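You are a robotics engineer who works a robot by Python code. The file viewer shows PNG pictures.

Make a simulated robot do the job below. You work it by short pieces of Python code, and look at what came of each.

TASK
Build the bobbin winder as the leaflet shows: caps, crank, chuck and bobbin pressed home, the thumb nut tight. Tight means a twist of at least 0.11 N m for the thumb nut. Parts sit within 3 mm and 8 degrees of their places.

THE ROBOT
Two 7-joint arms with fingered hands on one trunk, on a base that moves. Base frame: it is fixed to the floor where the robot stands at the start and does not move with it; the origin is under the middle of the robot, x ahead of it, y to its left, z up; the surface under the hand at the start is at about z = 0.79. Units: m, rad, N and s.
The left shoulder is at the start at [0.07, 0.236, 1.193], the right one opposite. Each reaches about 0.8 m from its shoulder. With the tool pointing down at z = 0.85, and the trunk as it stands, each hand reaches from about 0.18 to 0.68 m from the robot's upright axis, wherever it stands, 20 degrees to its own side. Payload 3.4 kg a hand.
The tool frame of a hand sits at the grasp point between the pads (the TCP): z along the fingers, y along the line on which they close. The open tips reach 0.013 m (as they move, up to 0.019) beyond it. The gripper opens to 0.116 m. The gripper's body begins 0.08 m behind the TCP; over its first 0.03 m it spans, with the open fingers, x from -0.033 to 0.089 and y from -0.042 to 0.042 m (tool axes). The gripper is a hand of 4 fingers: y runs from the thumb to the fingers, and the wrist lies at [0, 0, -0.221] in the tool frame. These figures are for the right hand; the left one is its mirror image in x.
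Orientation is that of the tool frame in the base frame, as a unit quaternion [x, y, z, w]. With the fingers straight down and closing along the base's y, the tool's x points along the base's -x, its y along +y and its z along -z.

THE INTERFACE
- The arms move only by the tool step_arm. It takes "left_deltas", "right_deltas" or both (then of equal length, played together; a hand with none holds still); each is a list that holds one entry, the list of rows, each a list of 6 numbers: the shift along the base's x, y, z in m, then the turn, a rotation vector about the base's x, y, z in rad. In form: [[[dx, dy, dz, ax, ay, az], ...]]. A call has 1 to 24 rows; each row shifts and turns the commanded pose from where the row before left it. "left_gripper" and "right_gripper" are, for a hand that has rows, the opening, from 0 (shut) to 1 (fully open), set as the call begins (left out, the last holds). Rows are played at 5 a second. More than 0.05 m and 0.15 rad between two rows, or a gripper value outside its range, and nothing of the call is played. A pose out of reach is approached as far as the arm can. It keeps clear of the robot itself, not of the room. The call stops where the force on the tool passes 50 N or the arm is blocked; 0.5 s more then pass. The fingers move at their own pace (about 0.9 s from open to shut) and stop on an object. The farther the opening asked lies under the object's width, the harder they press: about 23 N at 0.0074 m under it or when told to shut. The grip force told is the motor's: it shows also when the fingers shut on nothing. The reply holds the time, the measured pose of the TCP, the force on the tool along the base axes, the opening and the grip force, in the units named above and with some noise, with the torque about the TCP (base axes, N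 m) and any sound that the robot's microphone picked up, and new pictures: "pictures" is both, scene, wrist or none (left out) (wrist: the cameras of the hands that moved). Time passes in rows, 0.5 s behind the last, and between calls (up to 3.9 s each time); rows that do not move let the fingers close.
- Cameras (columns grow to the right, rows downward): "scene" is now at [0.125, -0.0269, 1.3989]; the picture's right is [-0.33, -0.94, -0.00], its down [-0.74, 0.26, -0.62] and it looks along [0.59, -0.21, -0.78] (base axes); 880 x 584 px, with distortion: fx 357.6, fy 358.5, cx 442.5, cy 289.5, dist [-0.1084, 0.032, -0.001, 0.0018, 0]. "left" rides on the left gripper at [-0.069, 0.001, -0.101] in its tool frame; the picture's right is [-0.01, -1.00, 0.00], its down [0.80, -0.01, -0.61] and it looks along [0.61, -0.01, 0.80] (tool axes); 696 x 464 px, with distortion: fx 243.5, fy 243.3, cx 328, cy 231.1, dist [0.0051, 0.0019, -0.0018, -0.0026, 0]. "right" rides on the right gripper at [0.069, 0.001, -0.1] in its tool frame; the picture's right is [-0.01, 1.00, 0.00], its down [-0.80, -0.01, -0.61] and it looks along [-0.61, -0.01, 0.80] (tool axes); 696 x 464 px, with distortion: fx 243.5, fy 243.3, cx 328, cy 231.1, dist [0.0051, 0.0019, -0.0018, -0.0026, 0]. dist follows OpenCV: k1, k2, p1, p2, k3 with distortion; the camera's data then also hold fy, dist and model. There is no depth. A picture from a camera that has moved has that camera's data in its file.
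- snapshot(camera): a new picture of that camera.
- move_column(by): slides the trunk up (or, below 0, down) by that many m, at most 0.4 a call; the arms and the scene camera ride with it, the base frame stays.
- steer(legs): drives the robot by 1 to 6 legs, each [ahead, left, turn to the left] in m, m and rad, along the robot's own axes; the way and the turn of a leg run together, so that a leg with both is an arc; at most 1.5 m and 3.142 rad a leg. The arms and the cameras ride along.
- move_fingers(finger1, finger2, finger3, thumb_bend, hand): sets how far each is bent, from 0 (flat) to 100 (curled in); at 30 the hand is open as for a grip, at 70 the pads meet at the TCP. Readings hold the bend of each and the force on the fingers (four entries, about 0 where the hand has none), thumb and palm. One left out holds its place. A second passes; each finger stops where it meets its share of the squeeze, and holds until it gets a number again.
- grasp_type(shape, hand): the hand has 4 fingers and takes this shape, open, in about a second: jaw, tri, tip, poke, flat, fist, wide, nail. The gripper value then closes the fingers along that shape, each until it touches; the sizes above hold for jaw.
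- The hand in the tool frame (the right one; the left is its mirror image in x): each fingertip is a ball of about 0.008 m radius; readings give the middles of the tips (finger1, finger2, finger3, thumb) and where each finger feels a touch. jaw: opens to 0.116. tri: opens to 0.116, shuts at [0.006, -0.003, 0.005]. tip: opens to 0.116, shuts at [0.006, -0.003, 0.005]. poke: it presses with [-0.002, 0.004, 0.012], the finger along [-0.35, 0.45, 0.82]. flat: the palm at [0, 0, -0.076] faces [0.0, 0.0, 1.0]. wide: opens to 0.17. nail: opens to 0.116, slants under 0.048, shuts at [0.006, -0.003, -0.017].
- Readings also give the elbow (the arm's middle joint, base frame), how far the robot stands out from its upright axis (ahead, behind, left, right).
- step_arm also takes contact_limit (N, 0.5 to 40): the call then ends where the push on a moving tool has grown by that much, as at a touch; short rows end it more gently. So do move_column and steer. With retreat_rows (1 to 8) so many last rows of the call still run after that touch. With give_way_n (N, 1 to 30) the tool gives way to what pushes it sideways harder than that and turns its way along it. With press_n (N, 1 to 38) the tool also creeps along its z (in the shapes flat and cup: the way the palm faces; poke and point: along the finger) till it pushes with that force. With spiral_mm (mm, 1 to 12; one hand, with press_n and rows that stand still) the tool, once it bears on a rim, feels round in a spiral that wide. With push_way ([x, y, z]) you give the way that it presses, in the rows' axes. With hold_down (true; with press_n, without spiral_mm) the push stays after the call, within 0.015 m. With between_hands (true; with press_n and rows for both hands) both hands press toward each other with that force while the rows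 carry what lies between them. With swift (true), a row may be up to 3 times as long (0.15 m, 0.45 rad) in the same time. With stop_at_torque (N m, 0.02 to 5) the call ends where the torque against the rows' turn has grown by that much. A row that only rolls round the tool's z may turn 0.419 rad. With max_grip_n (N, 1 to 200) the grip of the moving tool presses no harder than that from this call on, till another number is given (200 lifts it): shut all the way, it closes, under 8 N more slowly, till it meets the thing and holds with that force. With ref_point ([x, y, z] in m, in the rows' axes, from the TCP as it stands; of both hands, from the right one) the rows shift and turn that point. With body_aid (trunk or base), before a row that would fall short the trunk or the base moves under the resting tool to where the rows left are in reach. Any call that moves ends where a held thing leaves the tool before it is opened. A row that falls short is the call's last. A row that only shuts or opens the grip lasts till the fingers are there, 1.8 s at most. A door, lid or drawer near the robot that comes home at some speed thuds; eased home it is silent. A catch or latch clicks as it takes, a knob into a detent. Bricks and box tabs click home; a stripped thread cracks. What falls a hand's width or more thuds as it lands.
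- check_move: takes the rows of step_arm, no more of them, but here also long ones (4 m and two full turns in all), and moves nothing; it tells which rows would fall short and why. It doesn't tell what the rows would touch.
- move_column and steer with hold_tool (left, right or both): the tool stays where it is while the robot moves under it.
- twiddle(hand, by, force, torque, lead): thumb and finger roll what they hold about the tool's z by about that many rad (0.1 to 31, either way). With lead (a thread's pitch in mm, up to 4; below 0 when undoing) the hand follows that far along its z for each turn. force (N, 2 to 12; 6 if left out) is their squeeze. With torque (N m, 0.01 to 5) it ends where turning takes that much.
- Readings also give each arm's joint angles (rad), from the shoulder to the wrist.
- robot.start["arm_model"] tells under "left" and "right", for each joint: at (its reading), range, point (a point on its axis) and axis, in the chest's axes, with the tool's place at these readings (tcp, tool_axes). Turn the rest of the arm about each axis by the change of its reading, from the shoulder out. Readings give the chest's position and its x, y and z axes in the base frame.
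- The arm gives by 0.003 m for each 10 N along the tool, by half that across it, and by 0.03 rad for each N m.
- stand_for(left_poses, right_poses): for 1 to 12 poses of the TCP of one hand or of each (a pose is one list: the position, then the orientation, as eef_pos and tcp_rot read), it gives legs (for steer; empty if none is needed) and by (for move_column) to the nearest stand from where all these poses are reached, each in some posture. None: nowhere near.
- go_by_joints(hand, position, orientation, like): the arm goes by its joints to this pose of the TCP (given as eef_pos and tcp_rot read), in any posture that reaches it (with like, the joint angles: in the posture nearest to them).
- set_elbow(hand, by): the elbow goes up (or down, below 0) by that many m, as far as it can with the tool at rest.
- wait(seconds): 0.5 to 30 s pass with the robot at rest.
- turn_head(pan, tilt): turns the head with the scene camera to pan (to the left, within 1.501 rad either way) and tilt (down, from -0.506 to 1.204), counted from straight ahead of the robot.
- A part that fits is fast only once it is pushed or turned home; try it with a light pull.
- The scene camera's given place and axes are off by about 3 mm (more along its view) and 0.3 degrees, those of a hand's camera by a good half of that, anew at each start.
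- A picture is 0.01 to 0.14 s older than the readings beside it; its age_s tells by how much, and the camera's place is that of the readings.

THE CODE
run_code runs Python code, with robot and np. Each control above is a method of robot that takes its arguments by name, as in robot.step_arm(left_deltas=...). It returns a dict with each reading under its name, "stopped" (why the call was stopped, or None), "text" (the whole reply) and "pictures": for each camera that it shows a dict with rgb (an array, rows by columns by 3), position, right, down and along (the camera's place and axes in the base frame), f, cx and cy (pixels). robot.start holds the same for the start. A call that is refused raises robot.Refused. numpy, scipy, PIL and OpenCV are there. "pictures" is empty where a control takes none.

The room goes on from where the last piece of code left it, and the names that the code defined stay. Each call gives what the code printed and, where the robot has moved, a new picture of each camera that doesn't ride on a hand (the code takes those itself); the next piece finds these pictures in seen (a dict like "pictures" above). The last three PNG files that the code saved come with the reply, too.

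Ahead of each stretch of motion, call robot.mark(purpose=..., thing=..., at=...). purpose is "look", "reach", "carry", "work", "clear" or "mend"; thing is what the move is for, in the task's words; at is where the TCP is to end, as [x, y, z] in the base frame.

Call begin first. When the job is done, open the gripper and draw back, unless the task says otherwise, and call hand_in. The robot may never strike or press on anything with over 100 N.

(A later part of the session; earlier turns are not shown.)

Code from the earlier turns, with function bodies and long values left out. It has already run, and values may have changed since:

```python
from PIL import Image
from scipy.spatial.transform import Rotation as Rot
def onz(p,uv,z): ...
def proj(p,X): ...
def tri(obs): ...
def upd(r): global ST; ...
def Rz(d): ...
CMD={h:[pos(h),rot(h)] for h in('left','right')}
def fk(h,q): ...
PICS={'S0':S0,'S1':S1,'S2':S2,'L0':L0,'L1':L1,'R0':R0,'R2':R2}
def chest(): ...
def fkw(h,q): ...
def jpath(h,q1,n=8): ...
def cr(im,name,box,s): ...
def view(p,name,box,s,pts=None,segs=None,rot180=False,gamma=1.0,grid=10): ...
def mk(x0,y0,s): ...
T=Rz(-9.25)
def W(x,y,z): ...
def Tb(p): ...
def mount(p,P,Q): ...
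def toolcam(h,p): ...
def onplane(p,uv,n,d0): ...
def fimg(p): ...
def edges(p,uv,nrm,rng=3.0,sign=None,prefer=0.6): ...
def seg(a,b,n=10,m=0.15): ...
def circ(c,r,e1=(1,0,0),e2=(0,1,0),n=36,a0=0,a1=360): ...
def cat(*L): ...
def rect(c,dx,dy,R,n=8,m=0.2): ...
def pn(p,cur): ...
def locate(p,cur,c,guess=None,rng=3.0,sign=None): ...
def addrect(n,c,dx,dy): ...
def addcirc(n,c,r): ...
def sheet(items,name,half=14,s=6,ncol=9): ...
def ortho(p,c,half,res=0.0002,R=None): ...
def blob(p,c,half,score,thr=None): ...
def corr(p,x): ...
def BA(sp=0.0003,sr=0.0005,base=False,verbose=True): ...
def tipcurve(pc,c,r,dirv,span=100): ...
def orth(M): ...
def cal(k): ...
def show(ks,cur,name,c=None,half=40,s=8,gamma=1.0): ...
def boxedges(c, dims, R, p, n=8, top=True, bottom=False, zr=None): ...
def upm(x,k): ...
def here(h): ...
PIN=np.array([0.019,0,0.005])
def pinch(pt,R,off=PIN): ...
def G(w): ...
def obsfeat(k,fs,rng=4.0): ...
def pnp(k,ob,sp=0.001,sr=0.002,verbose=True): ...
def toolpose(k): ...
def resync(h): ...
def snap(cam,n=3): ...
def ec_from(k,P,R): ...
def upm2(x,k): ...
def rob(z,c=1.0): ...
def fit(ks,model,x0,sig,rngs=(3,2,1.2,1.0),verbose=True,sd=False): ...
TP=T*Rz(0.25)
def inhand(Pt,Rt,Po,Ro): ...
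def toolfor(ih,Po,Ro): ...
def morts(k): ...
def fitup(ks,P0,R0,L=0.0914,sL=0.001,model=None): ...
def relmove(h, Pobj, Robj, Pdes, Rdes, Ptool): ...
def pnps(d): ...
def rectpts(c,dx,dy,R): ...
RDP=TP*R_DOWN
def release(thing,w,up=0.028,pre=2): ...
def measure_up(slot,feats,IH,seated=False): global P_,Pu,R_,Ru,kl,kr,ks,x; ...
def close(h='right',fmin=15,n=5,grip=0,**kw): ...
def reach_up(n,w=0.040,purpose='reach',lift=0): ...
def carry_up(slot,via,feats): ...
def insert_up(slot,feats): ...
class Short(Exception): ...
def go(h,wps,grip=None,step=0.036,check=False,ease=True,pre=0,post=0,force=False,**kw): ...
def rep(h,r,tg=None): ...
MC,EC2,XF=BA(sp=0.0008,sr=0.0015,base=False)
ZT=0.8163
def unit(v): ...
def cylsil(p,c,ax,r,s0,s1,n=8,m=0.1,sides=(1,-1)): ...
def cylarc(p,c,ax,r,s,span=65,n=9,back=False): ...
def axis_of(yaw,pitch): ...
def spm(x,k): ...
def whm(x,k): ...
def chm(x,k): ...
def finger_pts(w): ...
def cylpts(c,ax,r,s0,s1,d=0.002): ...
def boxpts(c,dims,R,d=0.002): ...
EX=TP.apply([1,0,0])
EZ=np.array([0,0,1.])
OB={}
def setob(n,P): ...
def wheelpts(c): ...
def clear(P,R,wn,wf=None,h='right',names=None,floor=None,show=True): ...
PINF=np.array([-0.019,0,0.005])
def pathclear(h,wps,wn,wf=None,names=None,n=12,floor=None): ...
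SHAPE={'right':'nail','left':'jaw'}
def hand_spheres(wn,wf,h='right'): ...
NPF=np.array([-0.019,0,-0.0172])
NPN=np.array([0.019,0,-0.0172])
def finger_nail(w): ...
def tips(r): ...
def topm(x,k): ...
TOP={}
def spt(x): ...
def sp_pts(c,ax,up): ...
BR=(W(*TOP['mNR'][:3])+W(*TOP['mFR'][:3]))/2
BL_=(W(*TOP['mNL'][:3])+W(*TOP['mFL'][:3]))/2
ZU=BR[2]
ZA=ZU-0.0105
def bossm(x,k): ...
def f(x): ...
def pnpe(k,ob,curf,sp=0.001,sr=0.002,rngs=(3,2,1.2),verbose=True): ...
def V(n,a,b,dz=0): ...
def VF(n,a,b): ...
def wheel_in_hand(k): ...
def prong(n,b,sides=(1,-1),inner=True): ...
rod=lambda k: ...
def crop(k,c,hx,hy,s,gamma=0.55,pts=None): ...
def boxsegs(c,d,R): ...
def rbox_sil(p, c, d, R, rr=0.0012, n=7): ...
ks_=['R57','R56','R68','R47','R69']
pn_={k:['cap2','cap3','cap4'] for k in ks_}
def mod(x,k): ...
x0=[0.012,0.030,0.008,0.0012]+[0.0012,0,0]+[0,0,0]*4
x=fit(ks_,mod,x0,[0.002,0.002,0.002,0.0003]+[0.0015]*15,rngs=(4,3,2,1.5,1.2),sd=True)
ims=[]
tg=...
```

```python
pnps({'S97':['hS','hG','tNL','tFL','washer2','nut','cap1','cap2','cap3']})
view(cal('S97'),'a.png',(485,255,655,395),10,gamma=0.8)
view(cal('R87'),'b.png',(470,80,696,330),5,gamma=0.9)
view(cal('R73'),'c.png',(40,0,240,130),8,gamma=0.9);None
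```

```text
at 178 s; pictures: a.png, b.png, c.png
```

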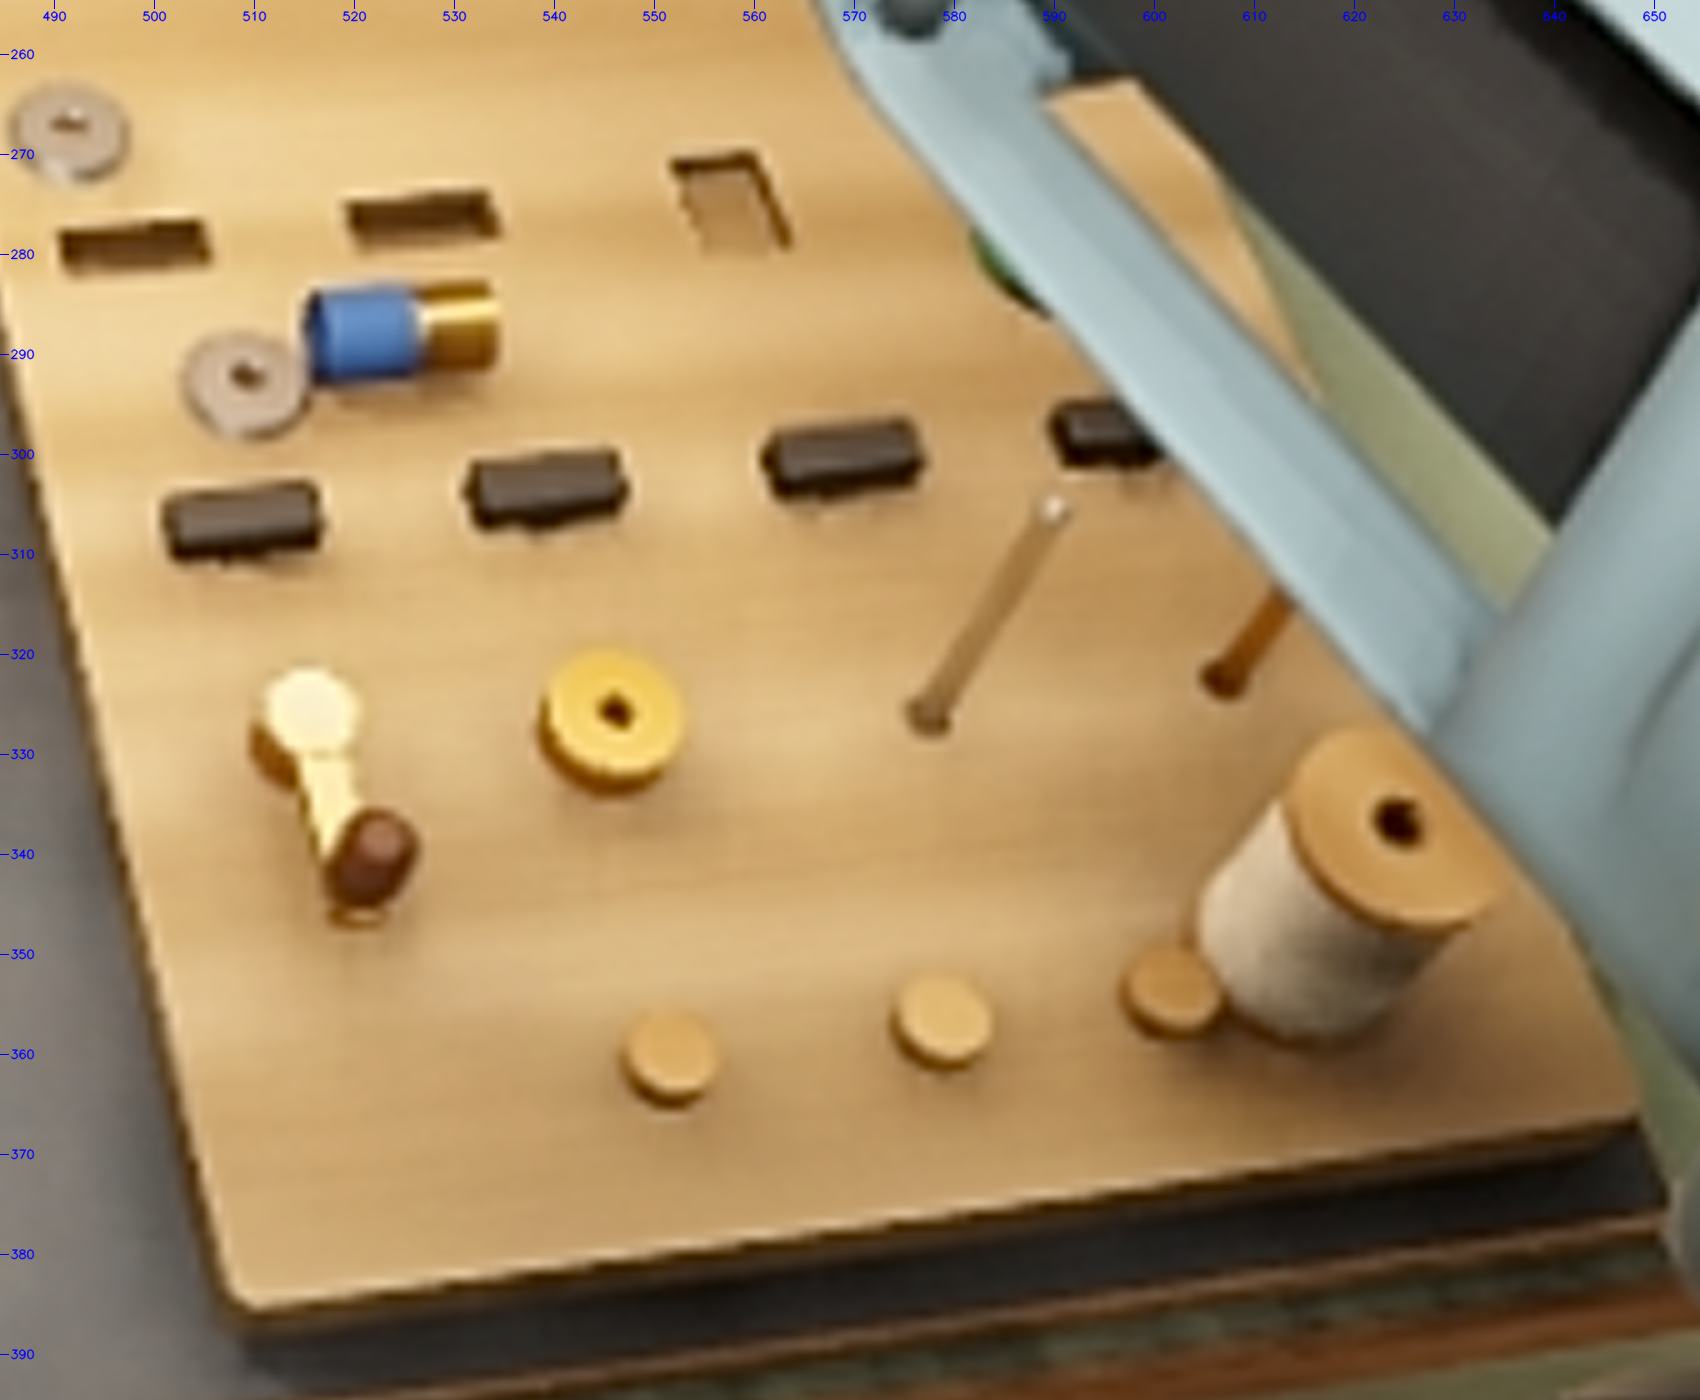

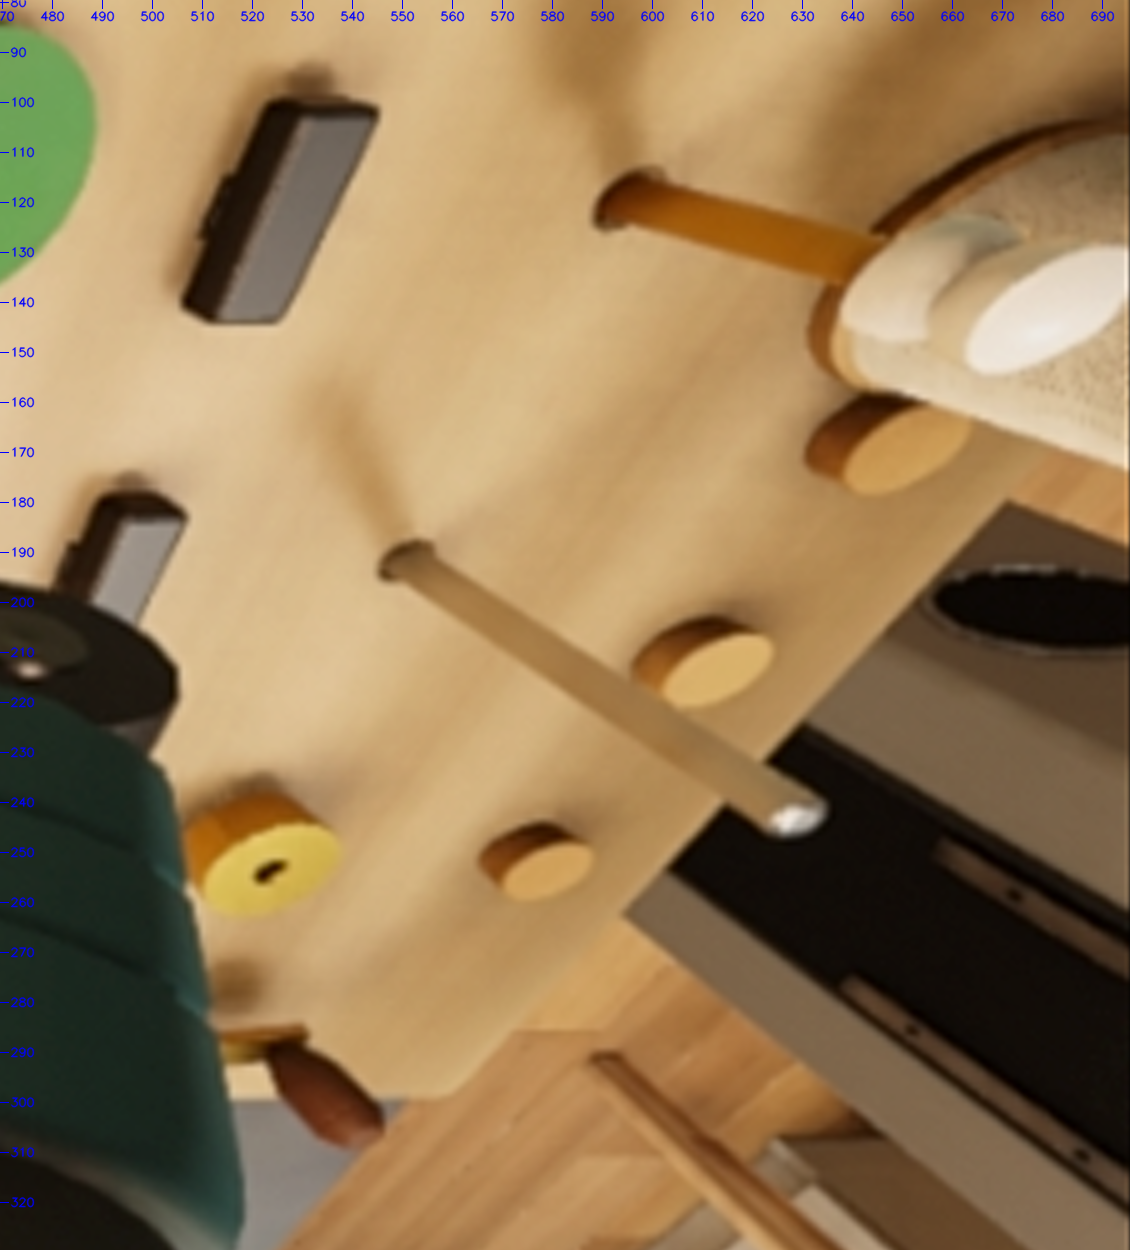

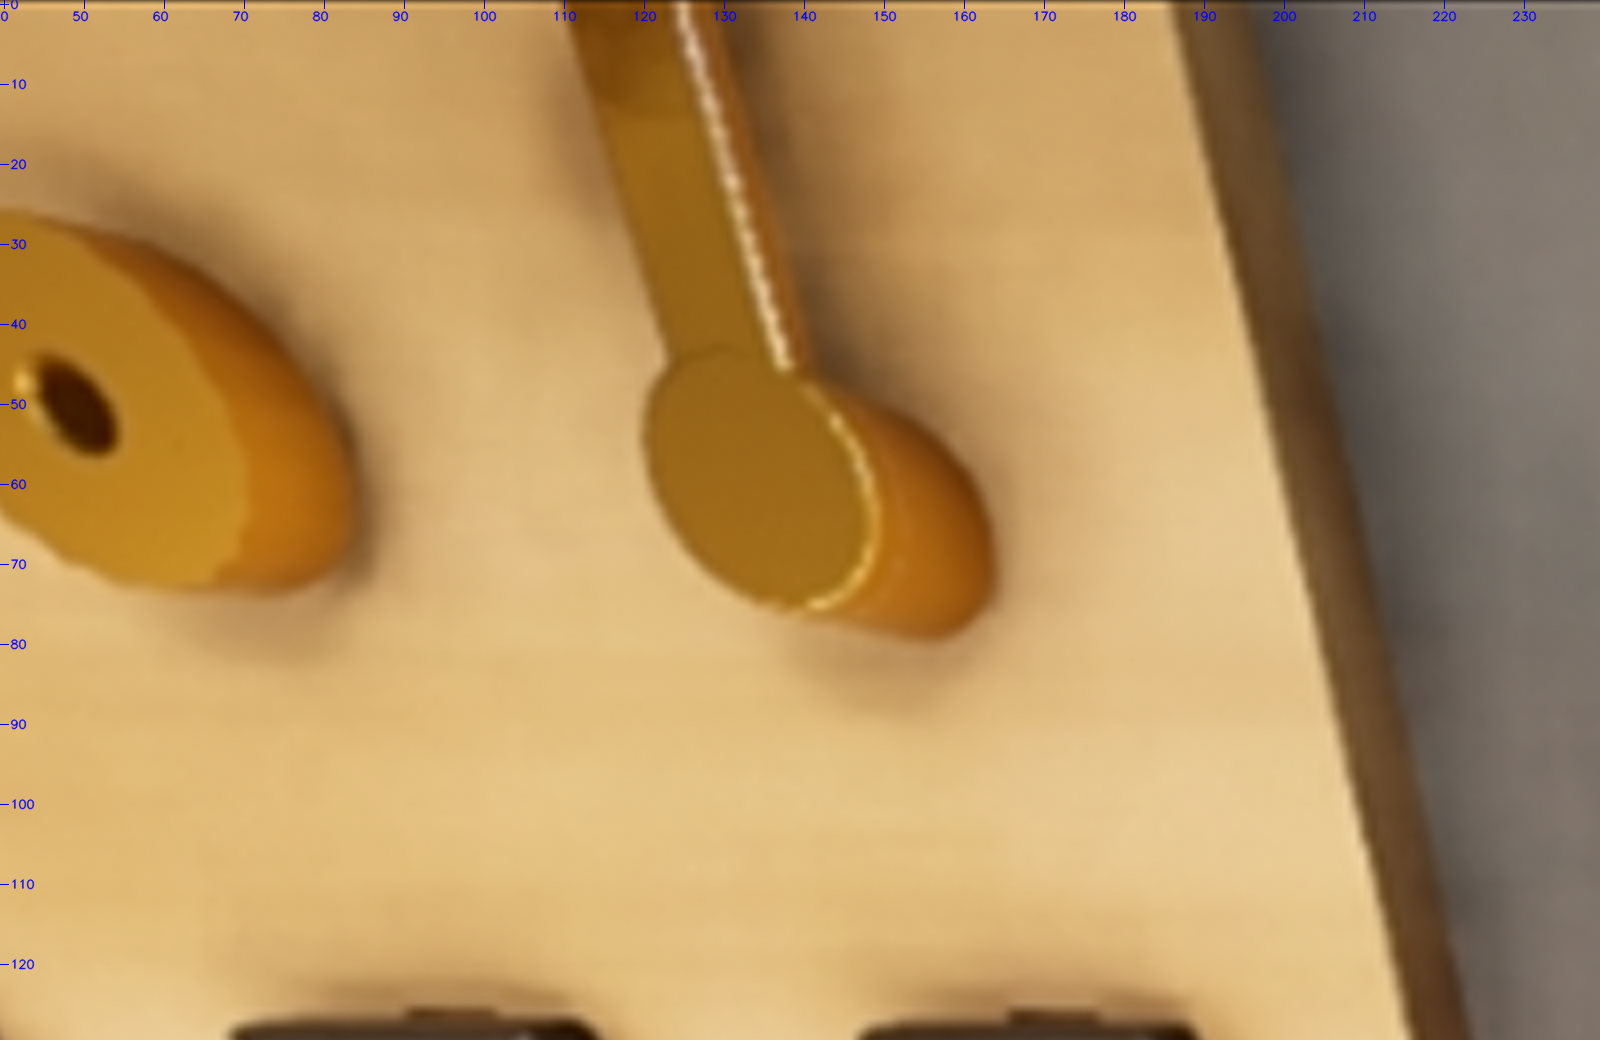

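```python
pS,p87,p73=cal('S97'),cal('R87'),cal('R73')
def tr(*a):
    X=tri(list(a));return X
print('pin base',Tb(onz(pS,(577.5,326.2),ZT)),Tb(onz(p87,(551,191.5),ZT)))
print('gpin base',Tb(onz(pS,(607,322.2),ZT)),Tb(onz(p87,(595.5,119.3),ZT)))
for nm,o in dict(pintop=[(pS,(589.7,305.3)),(p87,(629,243))],hub=[(pS,(515.7,325.8)),(p73,(134.6,59.6))],handle=[(pS,(523,338.6)),(p87,(542,304.5))],nut=[(pS,(546.2,325.7)),(p87,(523.7,253.7)),(p73,(48.5,50))]).items():
    try:
        X=tri(o);print(nm,X if not isinstance(X,tuple) else (Tb(X[0]),X[1:]))
    except Exception as e: print(nm,e)
```

```text
pin base [ 0.4799 -0.1942  0.8163] [ 0.4824 -0.196   0.8163]
gpin base [ 0.4811 -0.2542  0.8163] [ 0.4827 -0.2554  0.8163]
pintop (array([ 0.4809, -0.1944,  0.8858]), ([array([0.4, 0.1]), array([-1.3,  0.5])],))
hub (array([ 0.4865, -0.0738,  0.8319]), ([array([-0.,  0.]), array([-0.,  0.])],))
handle (array([ 0.4507, -0.0758,  0.8491]), ([array([0.4, 0.3]), array([-0.7,  0.4])],))
nut (array([ 0.4821, -0.1309,  0.8273]), ([array([0. , 0.2]), array([0. , 0.1]), array([0. , 0.5])],))
at 178 s; pictures: none, as the robot has not moved
```

```python
setob('wheel',wheelpts(np.array([BL_[0],BL_[1],ZA])) if abs(BL_[0]-0.5697)>0.01 else wheelpts(W(BL_[0],BL_[1],ZA)))
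print(BL_,BR,Tb(OB['wheel'].data.mean(0)))
setob('pin',cylpts(W(0.481,-0.1944,0),EZ,0.003,ZT,0.886))
setob('gpin',np.vstack([cylpts(W(0.4815,-0.2545,0),EZ,0.003,ZT,0.87),cylpts(W(0.4815,-0.2545,0),EZ,0.009,0.86,0.885)]))
setob('crank',np.vstack([cylpts(W(0.4865,-0.074,0),EZ,0.008,ZT,0.832),cylpts(W(0.4507,-0.075,0),EZ,0.0065,0.826,0.851),boxpts(W(0.468,-0.0745,0.829),(0.036,0.008,0.005),TP)]))
setob('nut',cylpts(W(0.4821,-0.1309,0),EZ,0.012,ZT,0.8275))
setob('spool',cylpts(np.array([0.379,-0.309,0]),EZ,0.019,ZT,0.868))
setob('felt',cylpts(W(0.583,-0.2592,0),EZ,0.0175,ZT,ZT+0.003))
setob('disc1',cylpts(W(0.5681,-0.0828,0),EZ,0.0125,ZT,ZT+0.004));setob('disc2',cylpts(W(0.6334,-0.0598,0),EZ,0.0125,ZT,ZT+0.004))
SHAPE['right']='tip'
for n,off,dx in(('cap1',PINF,-0.0015),('cap2',PINF,-0.0015),('cap3',PIN,0.0015),('cap4',PIN,0.0015)):
    c=XF[n].copy();c[2]=ZT+0.008;P=pinch(c+EX*dx,RDP,off)
    for wi in(0.044,0.036,0.056):
        wn,wf=(wi,0.044) if off is PINF else (0.044,wi)
        print(n,wi,clear(P,RDP,wn,wf))
for n,off,dx in(('mNR',PINF,-0.0015),('mNL',PINF,-0.0015),('mFR',PIN,0.0015),('mFL',PIN,0.0015)):
    c=XF[n].copy();c[2]=ZU+0.008;P=pinch(c+EX*dx,RDP,off)
    for wa in(0.027,0.04,0.0):
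        wn,wf=(0.044,wa) if off is PINF else (wa,0.044)
        print(n,wa,clear(P,RDP,wn,wf,names=['wheel','spin']))
print(TOP)
```

```text
[0.5971 0.1222 0.8997] [0.586  0.0538 0.8994] [0.569  0.2166 0.8889]
cap1 0.044 {'cap1': 7.2, 'cap2': 4.8, 'crank': 14.8, 'nut': 4.3}
cap1 0.036 {'cap1': 7.2, 'cap2': 4.8, 'crank': 11.0, 'nut': 6.6}
cap1 0.056 {'cap1': 7.2, 'cap2': 4.8, 'nut': 1.8}
cap2 0.044 {'cap1': 5.0, 'cap2': 7.1, 'cap3': 4.7, 'pin': 2.9, 'crank': 6.8, 'nut': 9.7}
cap2 0.036 {'cap1': 5.0, 'cap2': 7.1, 'cap3': 4.7, 'pin': 3.7, 'crank': 9.4, 'nut': 6.2}
cap2 0.056 {'cap1': 5.0, 'cap2': 7.1, 'cap3': 4.7, 'pin': 2.6, 'crank': 3.6}
cap3 0.044 {'chuck': 12.8, 'cap2': 4.8, 'cap3': 7.1, 'cap4': 4.9, 'felt': 9.7}
cap3 0.036 {'cap2': 4.8, 'cap3': 7.1, 'cap4': 4.9, 'felt': 12.6}
cap3 0.056 {'chuck': 10.0, 'cap2': 4.8, 'cap3': 7.1, 'cap4': 4.9, 'felt': 5.6}
cap4 0.044 {'cap3': 4.8, 'cap4': 7.1, 'felt': 2.0}
cap4 0.036 {'cap3': 4.8, 'cap4': 7.1, 'felt': -1.0}
cap4 0.056 {'cap3': 4.8, 'cap4': 7.1, 'felt': 7.2}
mNR 0.027 {'wheel': 4.6}
mNR 0.04 {'wheel': 4.7}
mNR 0.0 {'wheel': 4.9, 'spin': 8.1}
mNL 0.027 {'wheel': 5.6}
mNL 0.04 {'wheel': 5.8}
mNL 0.0 {'wheel': 4.0}
mFR 0.027 {'wheel': 2.8}
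mFR 0.04 {'wheel': 2.9}
mFR 0.0 {'wheel': 3.1, 'spin': 8.1}
mFL 0.027 {'wheel': 3.9}
mFL 0.04 {'wheel': 4.0}
mFL 0.0 {'wheel': 2.7}
{'mNR': array([ 0.5507,  0.1474,  0.8995,  0.0027, -0.0001,  0.    ]), 'mFR': array([ 0.5887,  0.1472,  0.8994,  0.0023,  0.0002, -0.0003]), 'mNL': array([ 0.5507,  0.2168,  0.8997, -0.001 , -0.    ,  0.    ]), 'mFL': array([ 0.5887,  0.2164,  0.8997, -0.0046,  0.0001,  0.    ])}
at 178 s; pictures: none, as the robot has not moved
```

```python
p0,R0_=CMD['right']
CAPZ=ZT+0.008
def capgrip(n,off,dx,dz=0.0):
    c=XF[n].copy();c[2]=CAPZ+dz;return pinch(c+EX*dx,RDP,off)
PH=capgrip('cap1',PINF,-0.0015,0.022)
up=p0+[0,0,0.042]
Rm=Rz(45)*RDP
wps=[(up,R0_,0.016),(W(0.545,0.07,0.975),Rm,0.04),(W(0.517,-0.055,0.915),RDP,0.04),(PH,RDP,0.03)]
print(pathclear('right',wps[1:],0.044) if False else pathclear('right',wps,0.044))
robot.mark(purpose='clear',thing='wheel',at=up.tolist())
r=go('right',wps[:1],grip=G(0.044),pre=2,ease=False)
robot.mark(purpose='reach',thing='cap',at=PH.tolist())
r=go('right',wps[1:],post=1)
kr=snap('right');ks=snap('scene');kl=snap('left');print(kr,ks,kl)
print(tips(r))
Image.fromarray(PICS[kr]['rgb']).resize((1392,928),Image.LANCZOS).save('a.png')
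view(cal(ks),'b.png',(300,220,660,400),4)
view(cal(kl),'c.png',(320,190,460,370),5);None
```

```text
{'wheel': 14.4}
[180.7] r cmd=[0.5681 0.2152 0.9734] read-cmd=[0.9 1.1 0.4] cam-cmd=[ 2.7 -0.2 -0.6] rot=[ 0.   0.1 -0.1] F'=[ 0.4  0.2 -0.4] Tq'=[-0.04  0.02 -0.02] w=0.0447 ff=[0.1, 0.1, 0.1, 0.0, 0.0, 0.0] stop=None
[185.7] r cmd=[ 0.5142 -0.0744  0.8513] read-cmd=[ 1.5 -0.4 -2.3] cam-cmd=[ 1.  -0.9 -2.1] rot=[ 0.1  0.1 -0.2] F'=[-0.4  1.  -0.5] Tq'=[ 0.   -0.01 -0.02] w=0.0447 ff=[0.0, 0.0, 0.0, 0.0, 0.1, 0.1] stop=None
R100 S101 L102
near 30.1 (z 4.0) far 29.8 (z 4.5)
at 186 s; pictures: scene, a.png, b.png, c.png
```

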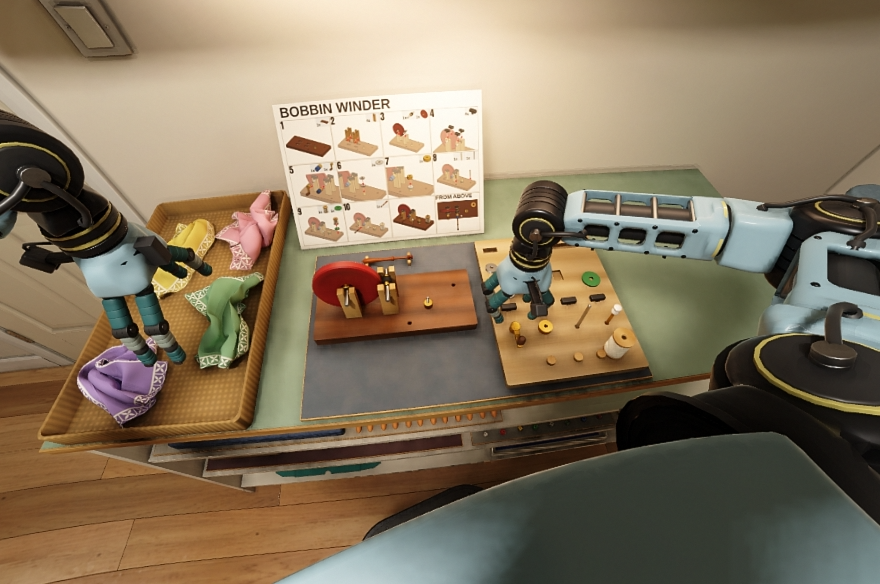

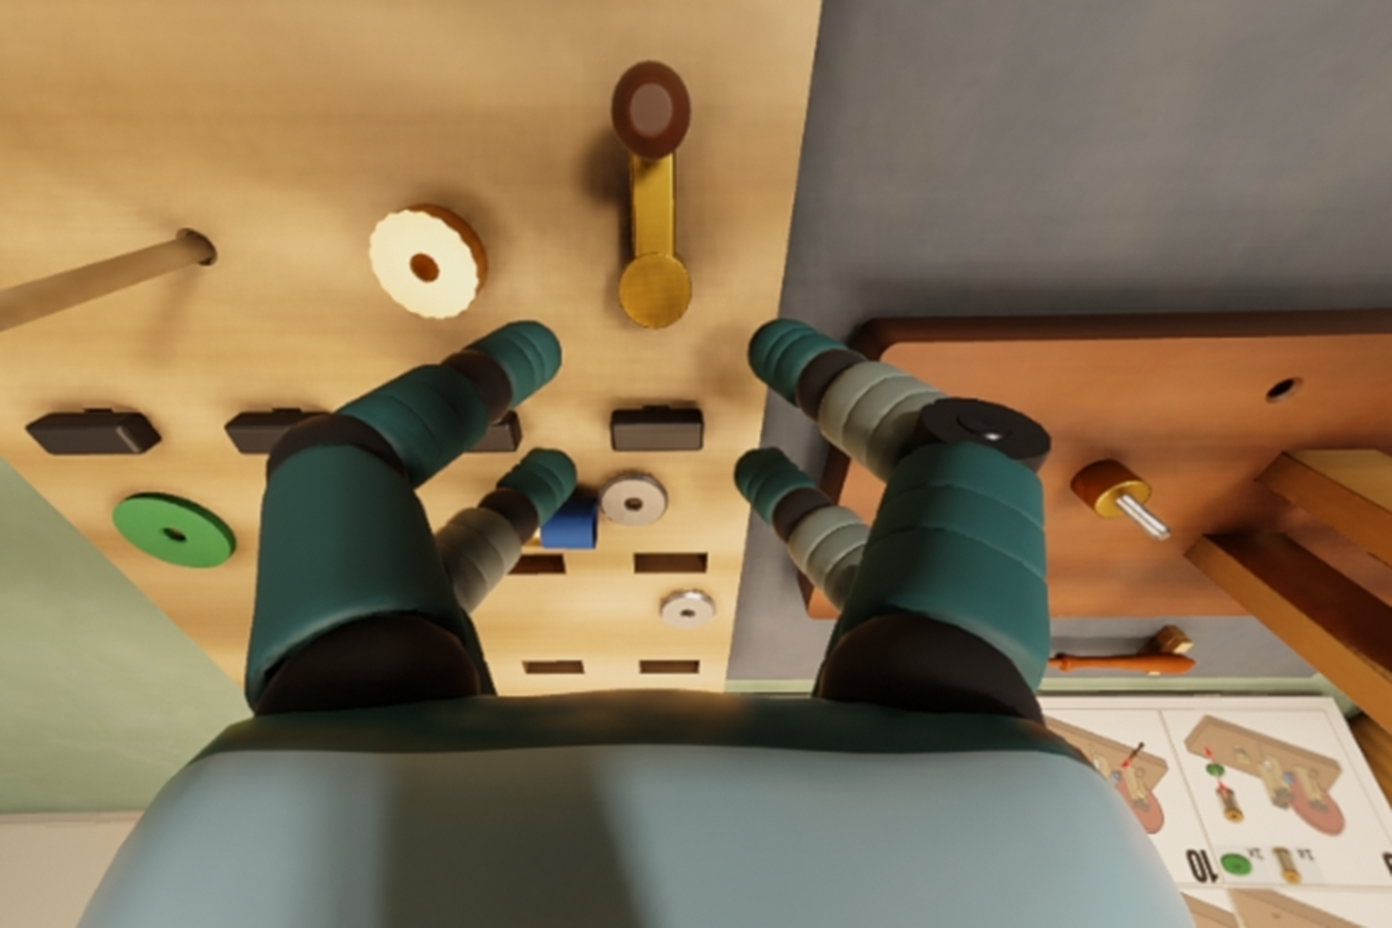

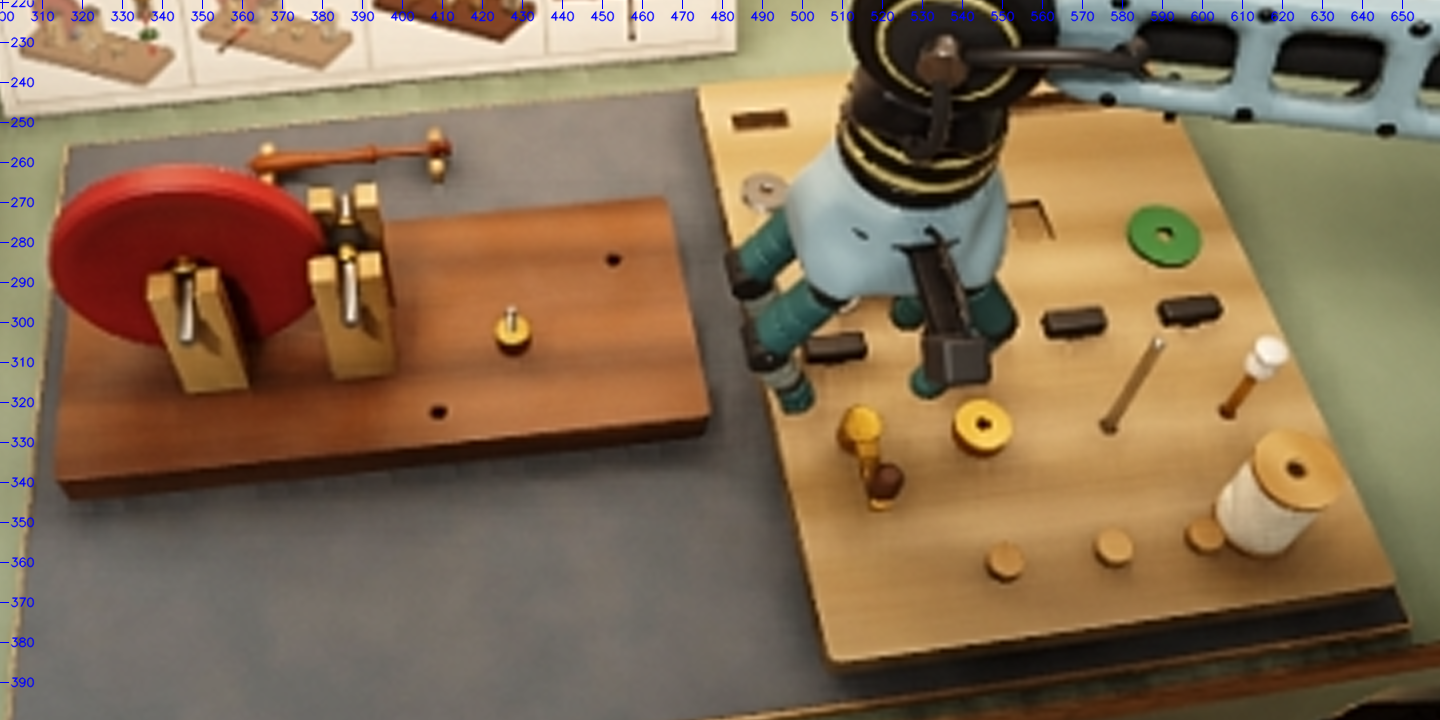

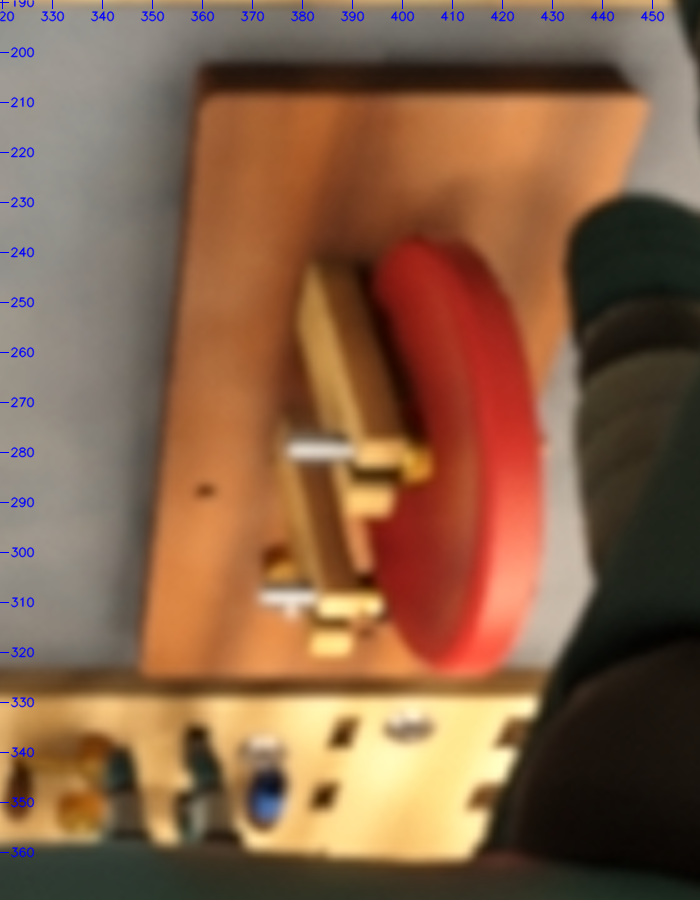

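```python
k='R100'
ob=obsfeat(k,['cap1','cap4','felt','washer','washer2','nut','hG','tNL','tFL','tFR','boss'])
pnp(k,ob)
Pt,Rt=toolpose(k);print('tool',Tb(Pt),'cmd',Tb(CMD['right'][0]),np.degrees(Tb((Rt*RDP.inv()).as_rotvec())))
```

```text
R100 pnp shift T-frame mm [0.45 0.58 0.72] deg [ 0.12 -0.06  0.04] {'cap1': [-0.9, -0.0], 'cap4': [0.1, -0.3], 'felt': [-0.5, -0.1], 'washer': [-0.2, -0.6], 'washer2': [1.2, -0.8], 'nut': [0.1, 0.4], 'hG': [0.3, -0.1], 'tNL': [0.1, 0.3], 'tFL': [0.6, 0.2], 'tFR': [0.2, 0.4], 'boss': [-1.4, 0.3]}
tool [ 0.5158 -0.0744  0.85  ] cmd [ 0.5142 -0.0744  0.8513] [ 0.2541 -0.0079 -0.1838]
at 186 s; pictures: none, as the robot has not moved
```

```python
CAPD=(0.0117,0.0297,0.0082)
def capfit(k,c0,R0=None,sig=(0.002,0.002,0.0003,0.02,1e-5,1e-5),rngs=(4,3,2,1.2),mask=None,name=None):
    R0=TP if R0 is None else R0
    def pose(x): return np.array(c0)+T.apply(x[:3]),R0*Rot.from_euler('ZYX',x[3:6])
    p=cal(k)
    def m(x,k_):
        c,R=pose(x);cur=rbox_sil(p,c,CAPD,R,0.0011,9)
        if mask is not None:
            ok=mask(R.inv().apply(cur[0]-c));cur=(cur[0][ok],cur[1][ok])
        return cur
    x=fit([k],m,np.zeros(6),sig,rngs=rngs)
    c,R=pose(x)
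    if name:
        uv=proj(p,c)[0];view(p,name,(uv[0]-60,uv[1]-45,uv[0]+60,uv[1]+45),8,gamma=0.7,pts=m(x,k)[0])
    return c,R
c0=XF['cap1'].copy();c0[2]=ZT+0.004
c,Rc=capfit(k,c0,name='a.png');print(Tb(c),np.degrees((TP.inv()*Rc).as_rotvec()))
Pd=pinch(np.r_[c[:2],CAPZ]+EX*(-0.0015),RDP,PINF)
d=Pd-Pt;print('move',Tb(d))
Pg=CMD['right'][0]+d
robot.mark(purpose='reach',thing='cap',at=Pg.tolist())
r=go('right',[(Pg+[0,0,0.006],RDP,0.008),(Pg-[0,0,0.002],RDP,0.002)],ease=False,contact_limit=2.5)
k=snap('right');pnp(k,obsfeat(k,['cap1','felt','washer','washer2','nut','tNL','tFL','tFR','boss']))
Pt,Rt=toolpose(k);print('tool',Tb(Pt),'want',Tb(Pd))
Image.fromarray(PICS[k]['rgb']).resize((1392,928),Image.LANCZOS).save('b.png')
print(r['text'])
```

```text
med res px 0.11 n 37 sd 
[ 0.535  -0.0739  0.8203] [-0.     -0.      0.0661]
move [-0.0012  0.0004 -0.0207]
[187.9] r cmd=[ 0.513  -0.074   0.8286] read-cmd=[0.8 0.5 0.7] cam-cmd=[-0.1 -0.5  2.2] rot=[ 0.1  0.2 -0.2] F'=[-0.1  0.1  0.5] Tq'=[-0.    0.02 -0.02] w=0.0446 ff=[0.1, 0.1, 0.1, 0.0, 0.1, 0.1] stop=stopped in row 7 (right hand): the force on the tool changed by as muc
R103 pnp shift T-frame mm [ 1.44  0.34 -1.8 ] deg [ 0.02 -0.25 -0.05] {'cap1': [-0.7, 0.1], 'felt': [0.2, -0.6], 'washer': [0.2, -0.8], 'washer2': [1.6, 0.6], 'nut': [0.2, 0.0], 'tNL': [0.3, 0.3], 'tFL': [-3.2, 4.1], 'tFR': [-2.9, 6.0], 'boss': [-0.1, -0.7]}
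tool [ 0.5147 -0.0741  0.8292] want [ 0.5145 -0.074   0.8293]
clock: 187.9
left_eef_pos: [0.5166, 0.3308, 1.0172]
left_tcp_rot: [-0.648, 0.762, -0.001, -0.001]
left_ft_force: [0.5, 0.7, 0.9]
left_torque: [0.04, -0.01, -0.04]
left_gripper_width: 0.1159
left_gripper_force: 0.1
left_shape: jaw
left_bend: [30.0, 30.0, 30.0, 30.0]
left_finger forces: [0.0, 0.0, 0.0, 0.0, 0.0, 0.1]
left_fingertips: [[-0.0183, 0.0659, 0.0048], [0.0187, 0.0664, 0.0053], [0.0191, -0.0664, 0.0044], [-0.0198, -0.0661, 0.0052]]
left_joint angles: [1.531, 0.826, -1.372, 1.794, -1.56, 1.737, 0.668]
left_elbow: [0.2895, 0.5315, 1.1902]
right_eef_pos: [0.4953, -0.1551, 0.8293]
right_tcp_rot: [0.08, 0.997, 0.001, -0.002]
right_ft_force: [-0.1, 0.1, 0.5]
right_torque: [0.0, 0.02, -0.02]
right_gripper_width: 0.0446
right_gripper_force: 0.0
right_shape: tip
right_bend: [55.0, 55.0, 55.0, 54.0]
right_finger forces: [0.1, 0.1, 0.1, 0.0, 0.1, 0.1]
right_fingertips: [[0.0196, 0.0298, 0.0035], [-0.02, 0.0303, 0.004], [-0.0193, -0.0298, 0.004], [0.0191, -0.0303, 0.0045]]
right_joint angles: [0.969, 1.26, -1.372, 2.063, -1.911, 1.326, 2.697]
right_elbow: [0.3007, -0.3805, 1.1327]
right joints allow a turn about the tool's z of: [0.349, -5.585]
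trunk travel left (down, up): [-0.698, 0.242]
robot x, y, heading: [0.0743, 0.0787, 0.135]
stands out: [0.553, 0.263, 0.487, 0.556]
chest position: [0.0768, 0.0801, 1.1911]
chest axes: [[0.9903, 0.1391, -0.0026], [-0.1391, 0.9903, 0.0005], [0.0026, -0.0001, 1.0]]
head pan, tilt: [-0.421, 0.949]
stopped in row 7 (right hand): the force on the tool changed by as much as was asked; the commanded pose now lies on the row's line, as far along as the tool got
at 188 s; pictures: scene, a.png, b.png
```

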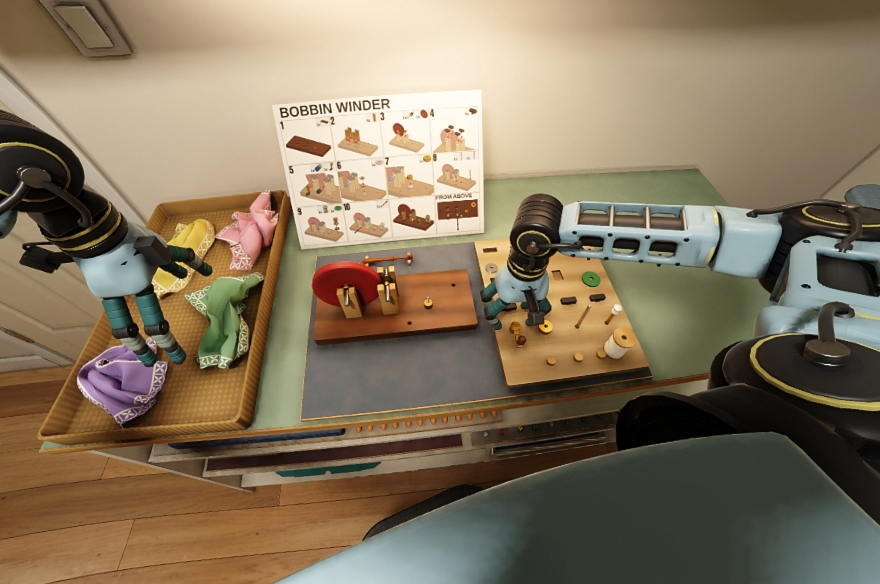

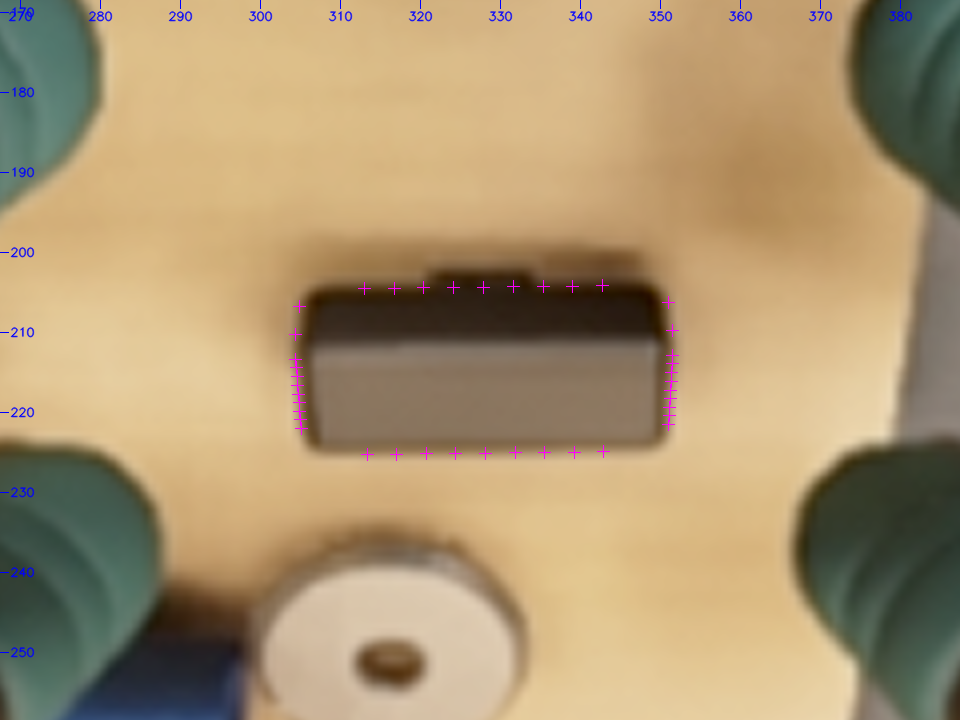

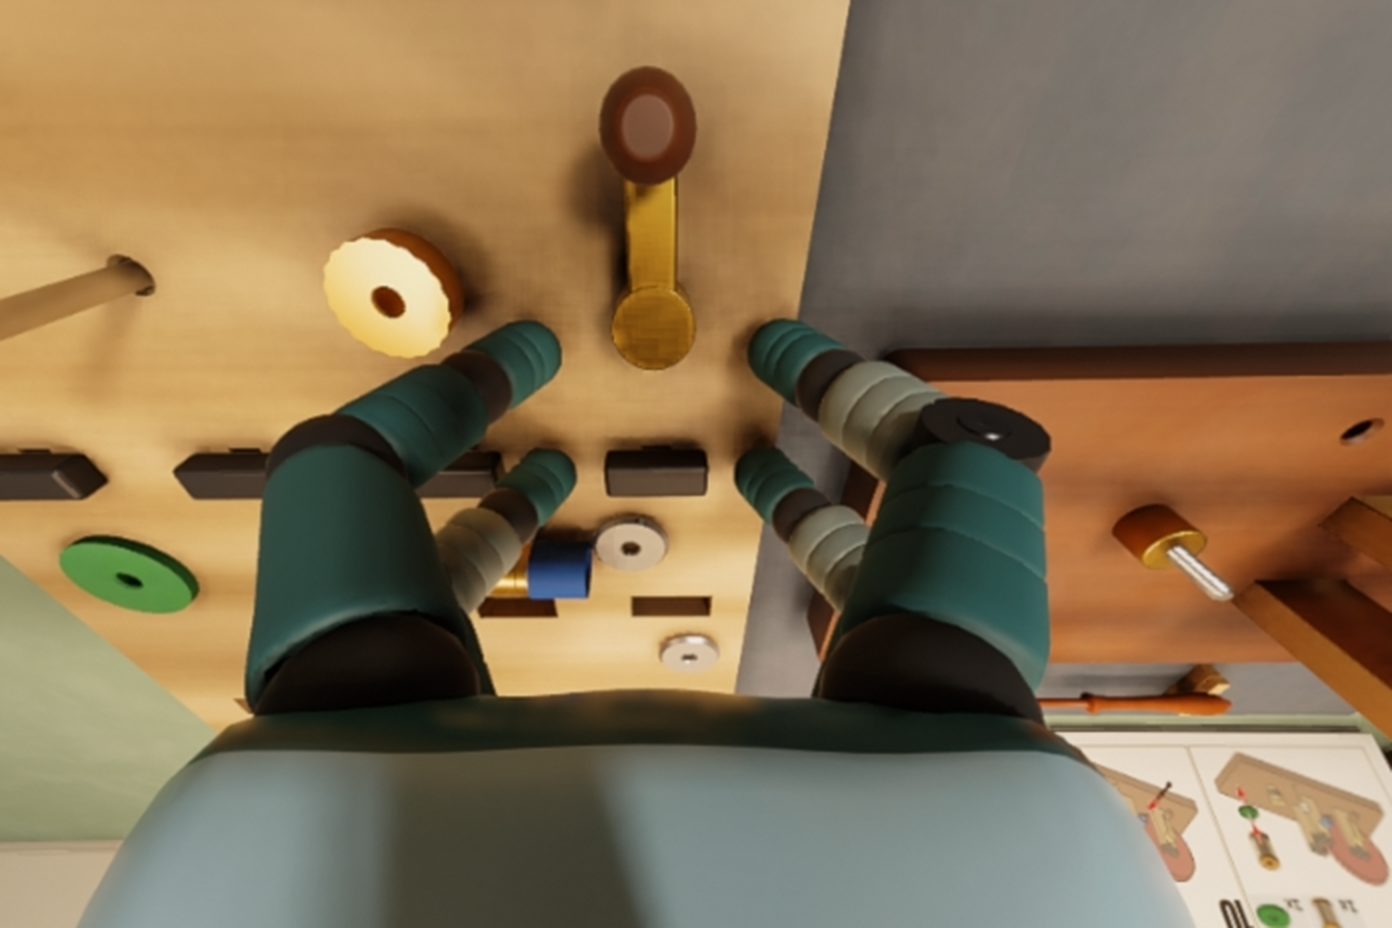

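```python
def mf(h='right',**kw):
    r=upd(robot.move_fingers(hand=h,**kw))
    print(f"[{r['clock']}] bend={r[h+'_bend']} ff={r[h+'_finger forces']} F'={Tb(r[h+'_ft_force']).round(1)} tips={(np.array(r[h+'_fingertips'])*1000).round(1).tolist()} stop={r['stopped']}",*[l for l in r['text'].split('\n') if not l.startswith(('left','right','clock','trunk','robot x','stands','chest','head'))])
    return r
r=mf(finger2=70,finger3=70)
k=snap('right')
view(cal(k),'b.png',(250,190,410,290),8,gamma=0.7);None
```

```text
[189.2] bend=[55.0, 61.0, 58.0, 54.0] ff=[0.1, 3.7, 7.0, 0.1, 0.0, 0.1] F'=[-1.1  1.2  7.1] tips=[[19.6, 29.8, 3.5], [-18.4, 18.5, 8.0], [-19.3, -23.5, 8.8], [19.1, -30.3, 4.5]] stop=None
at 189 s; pictures: scene, b.png
```

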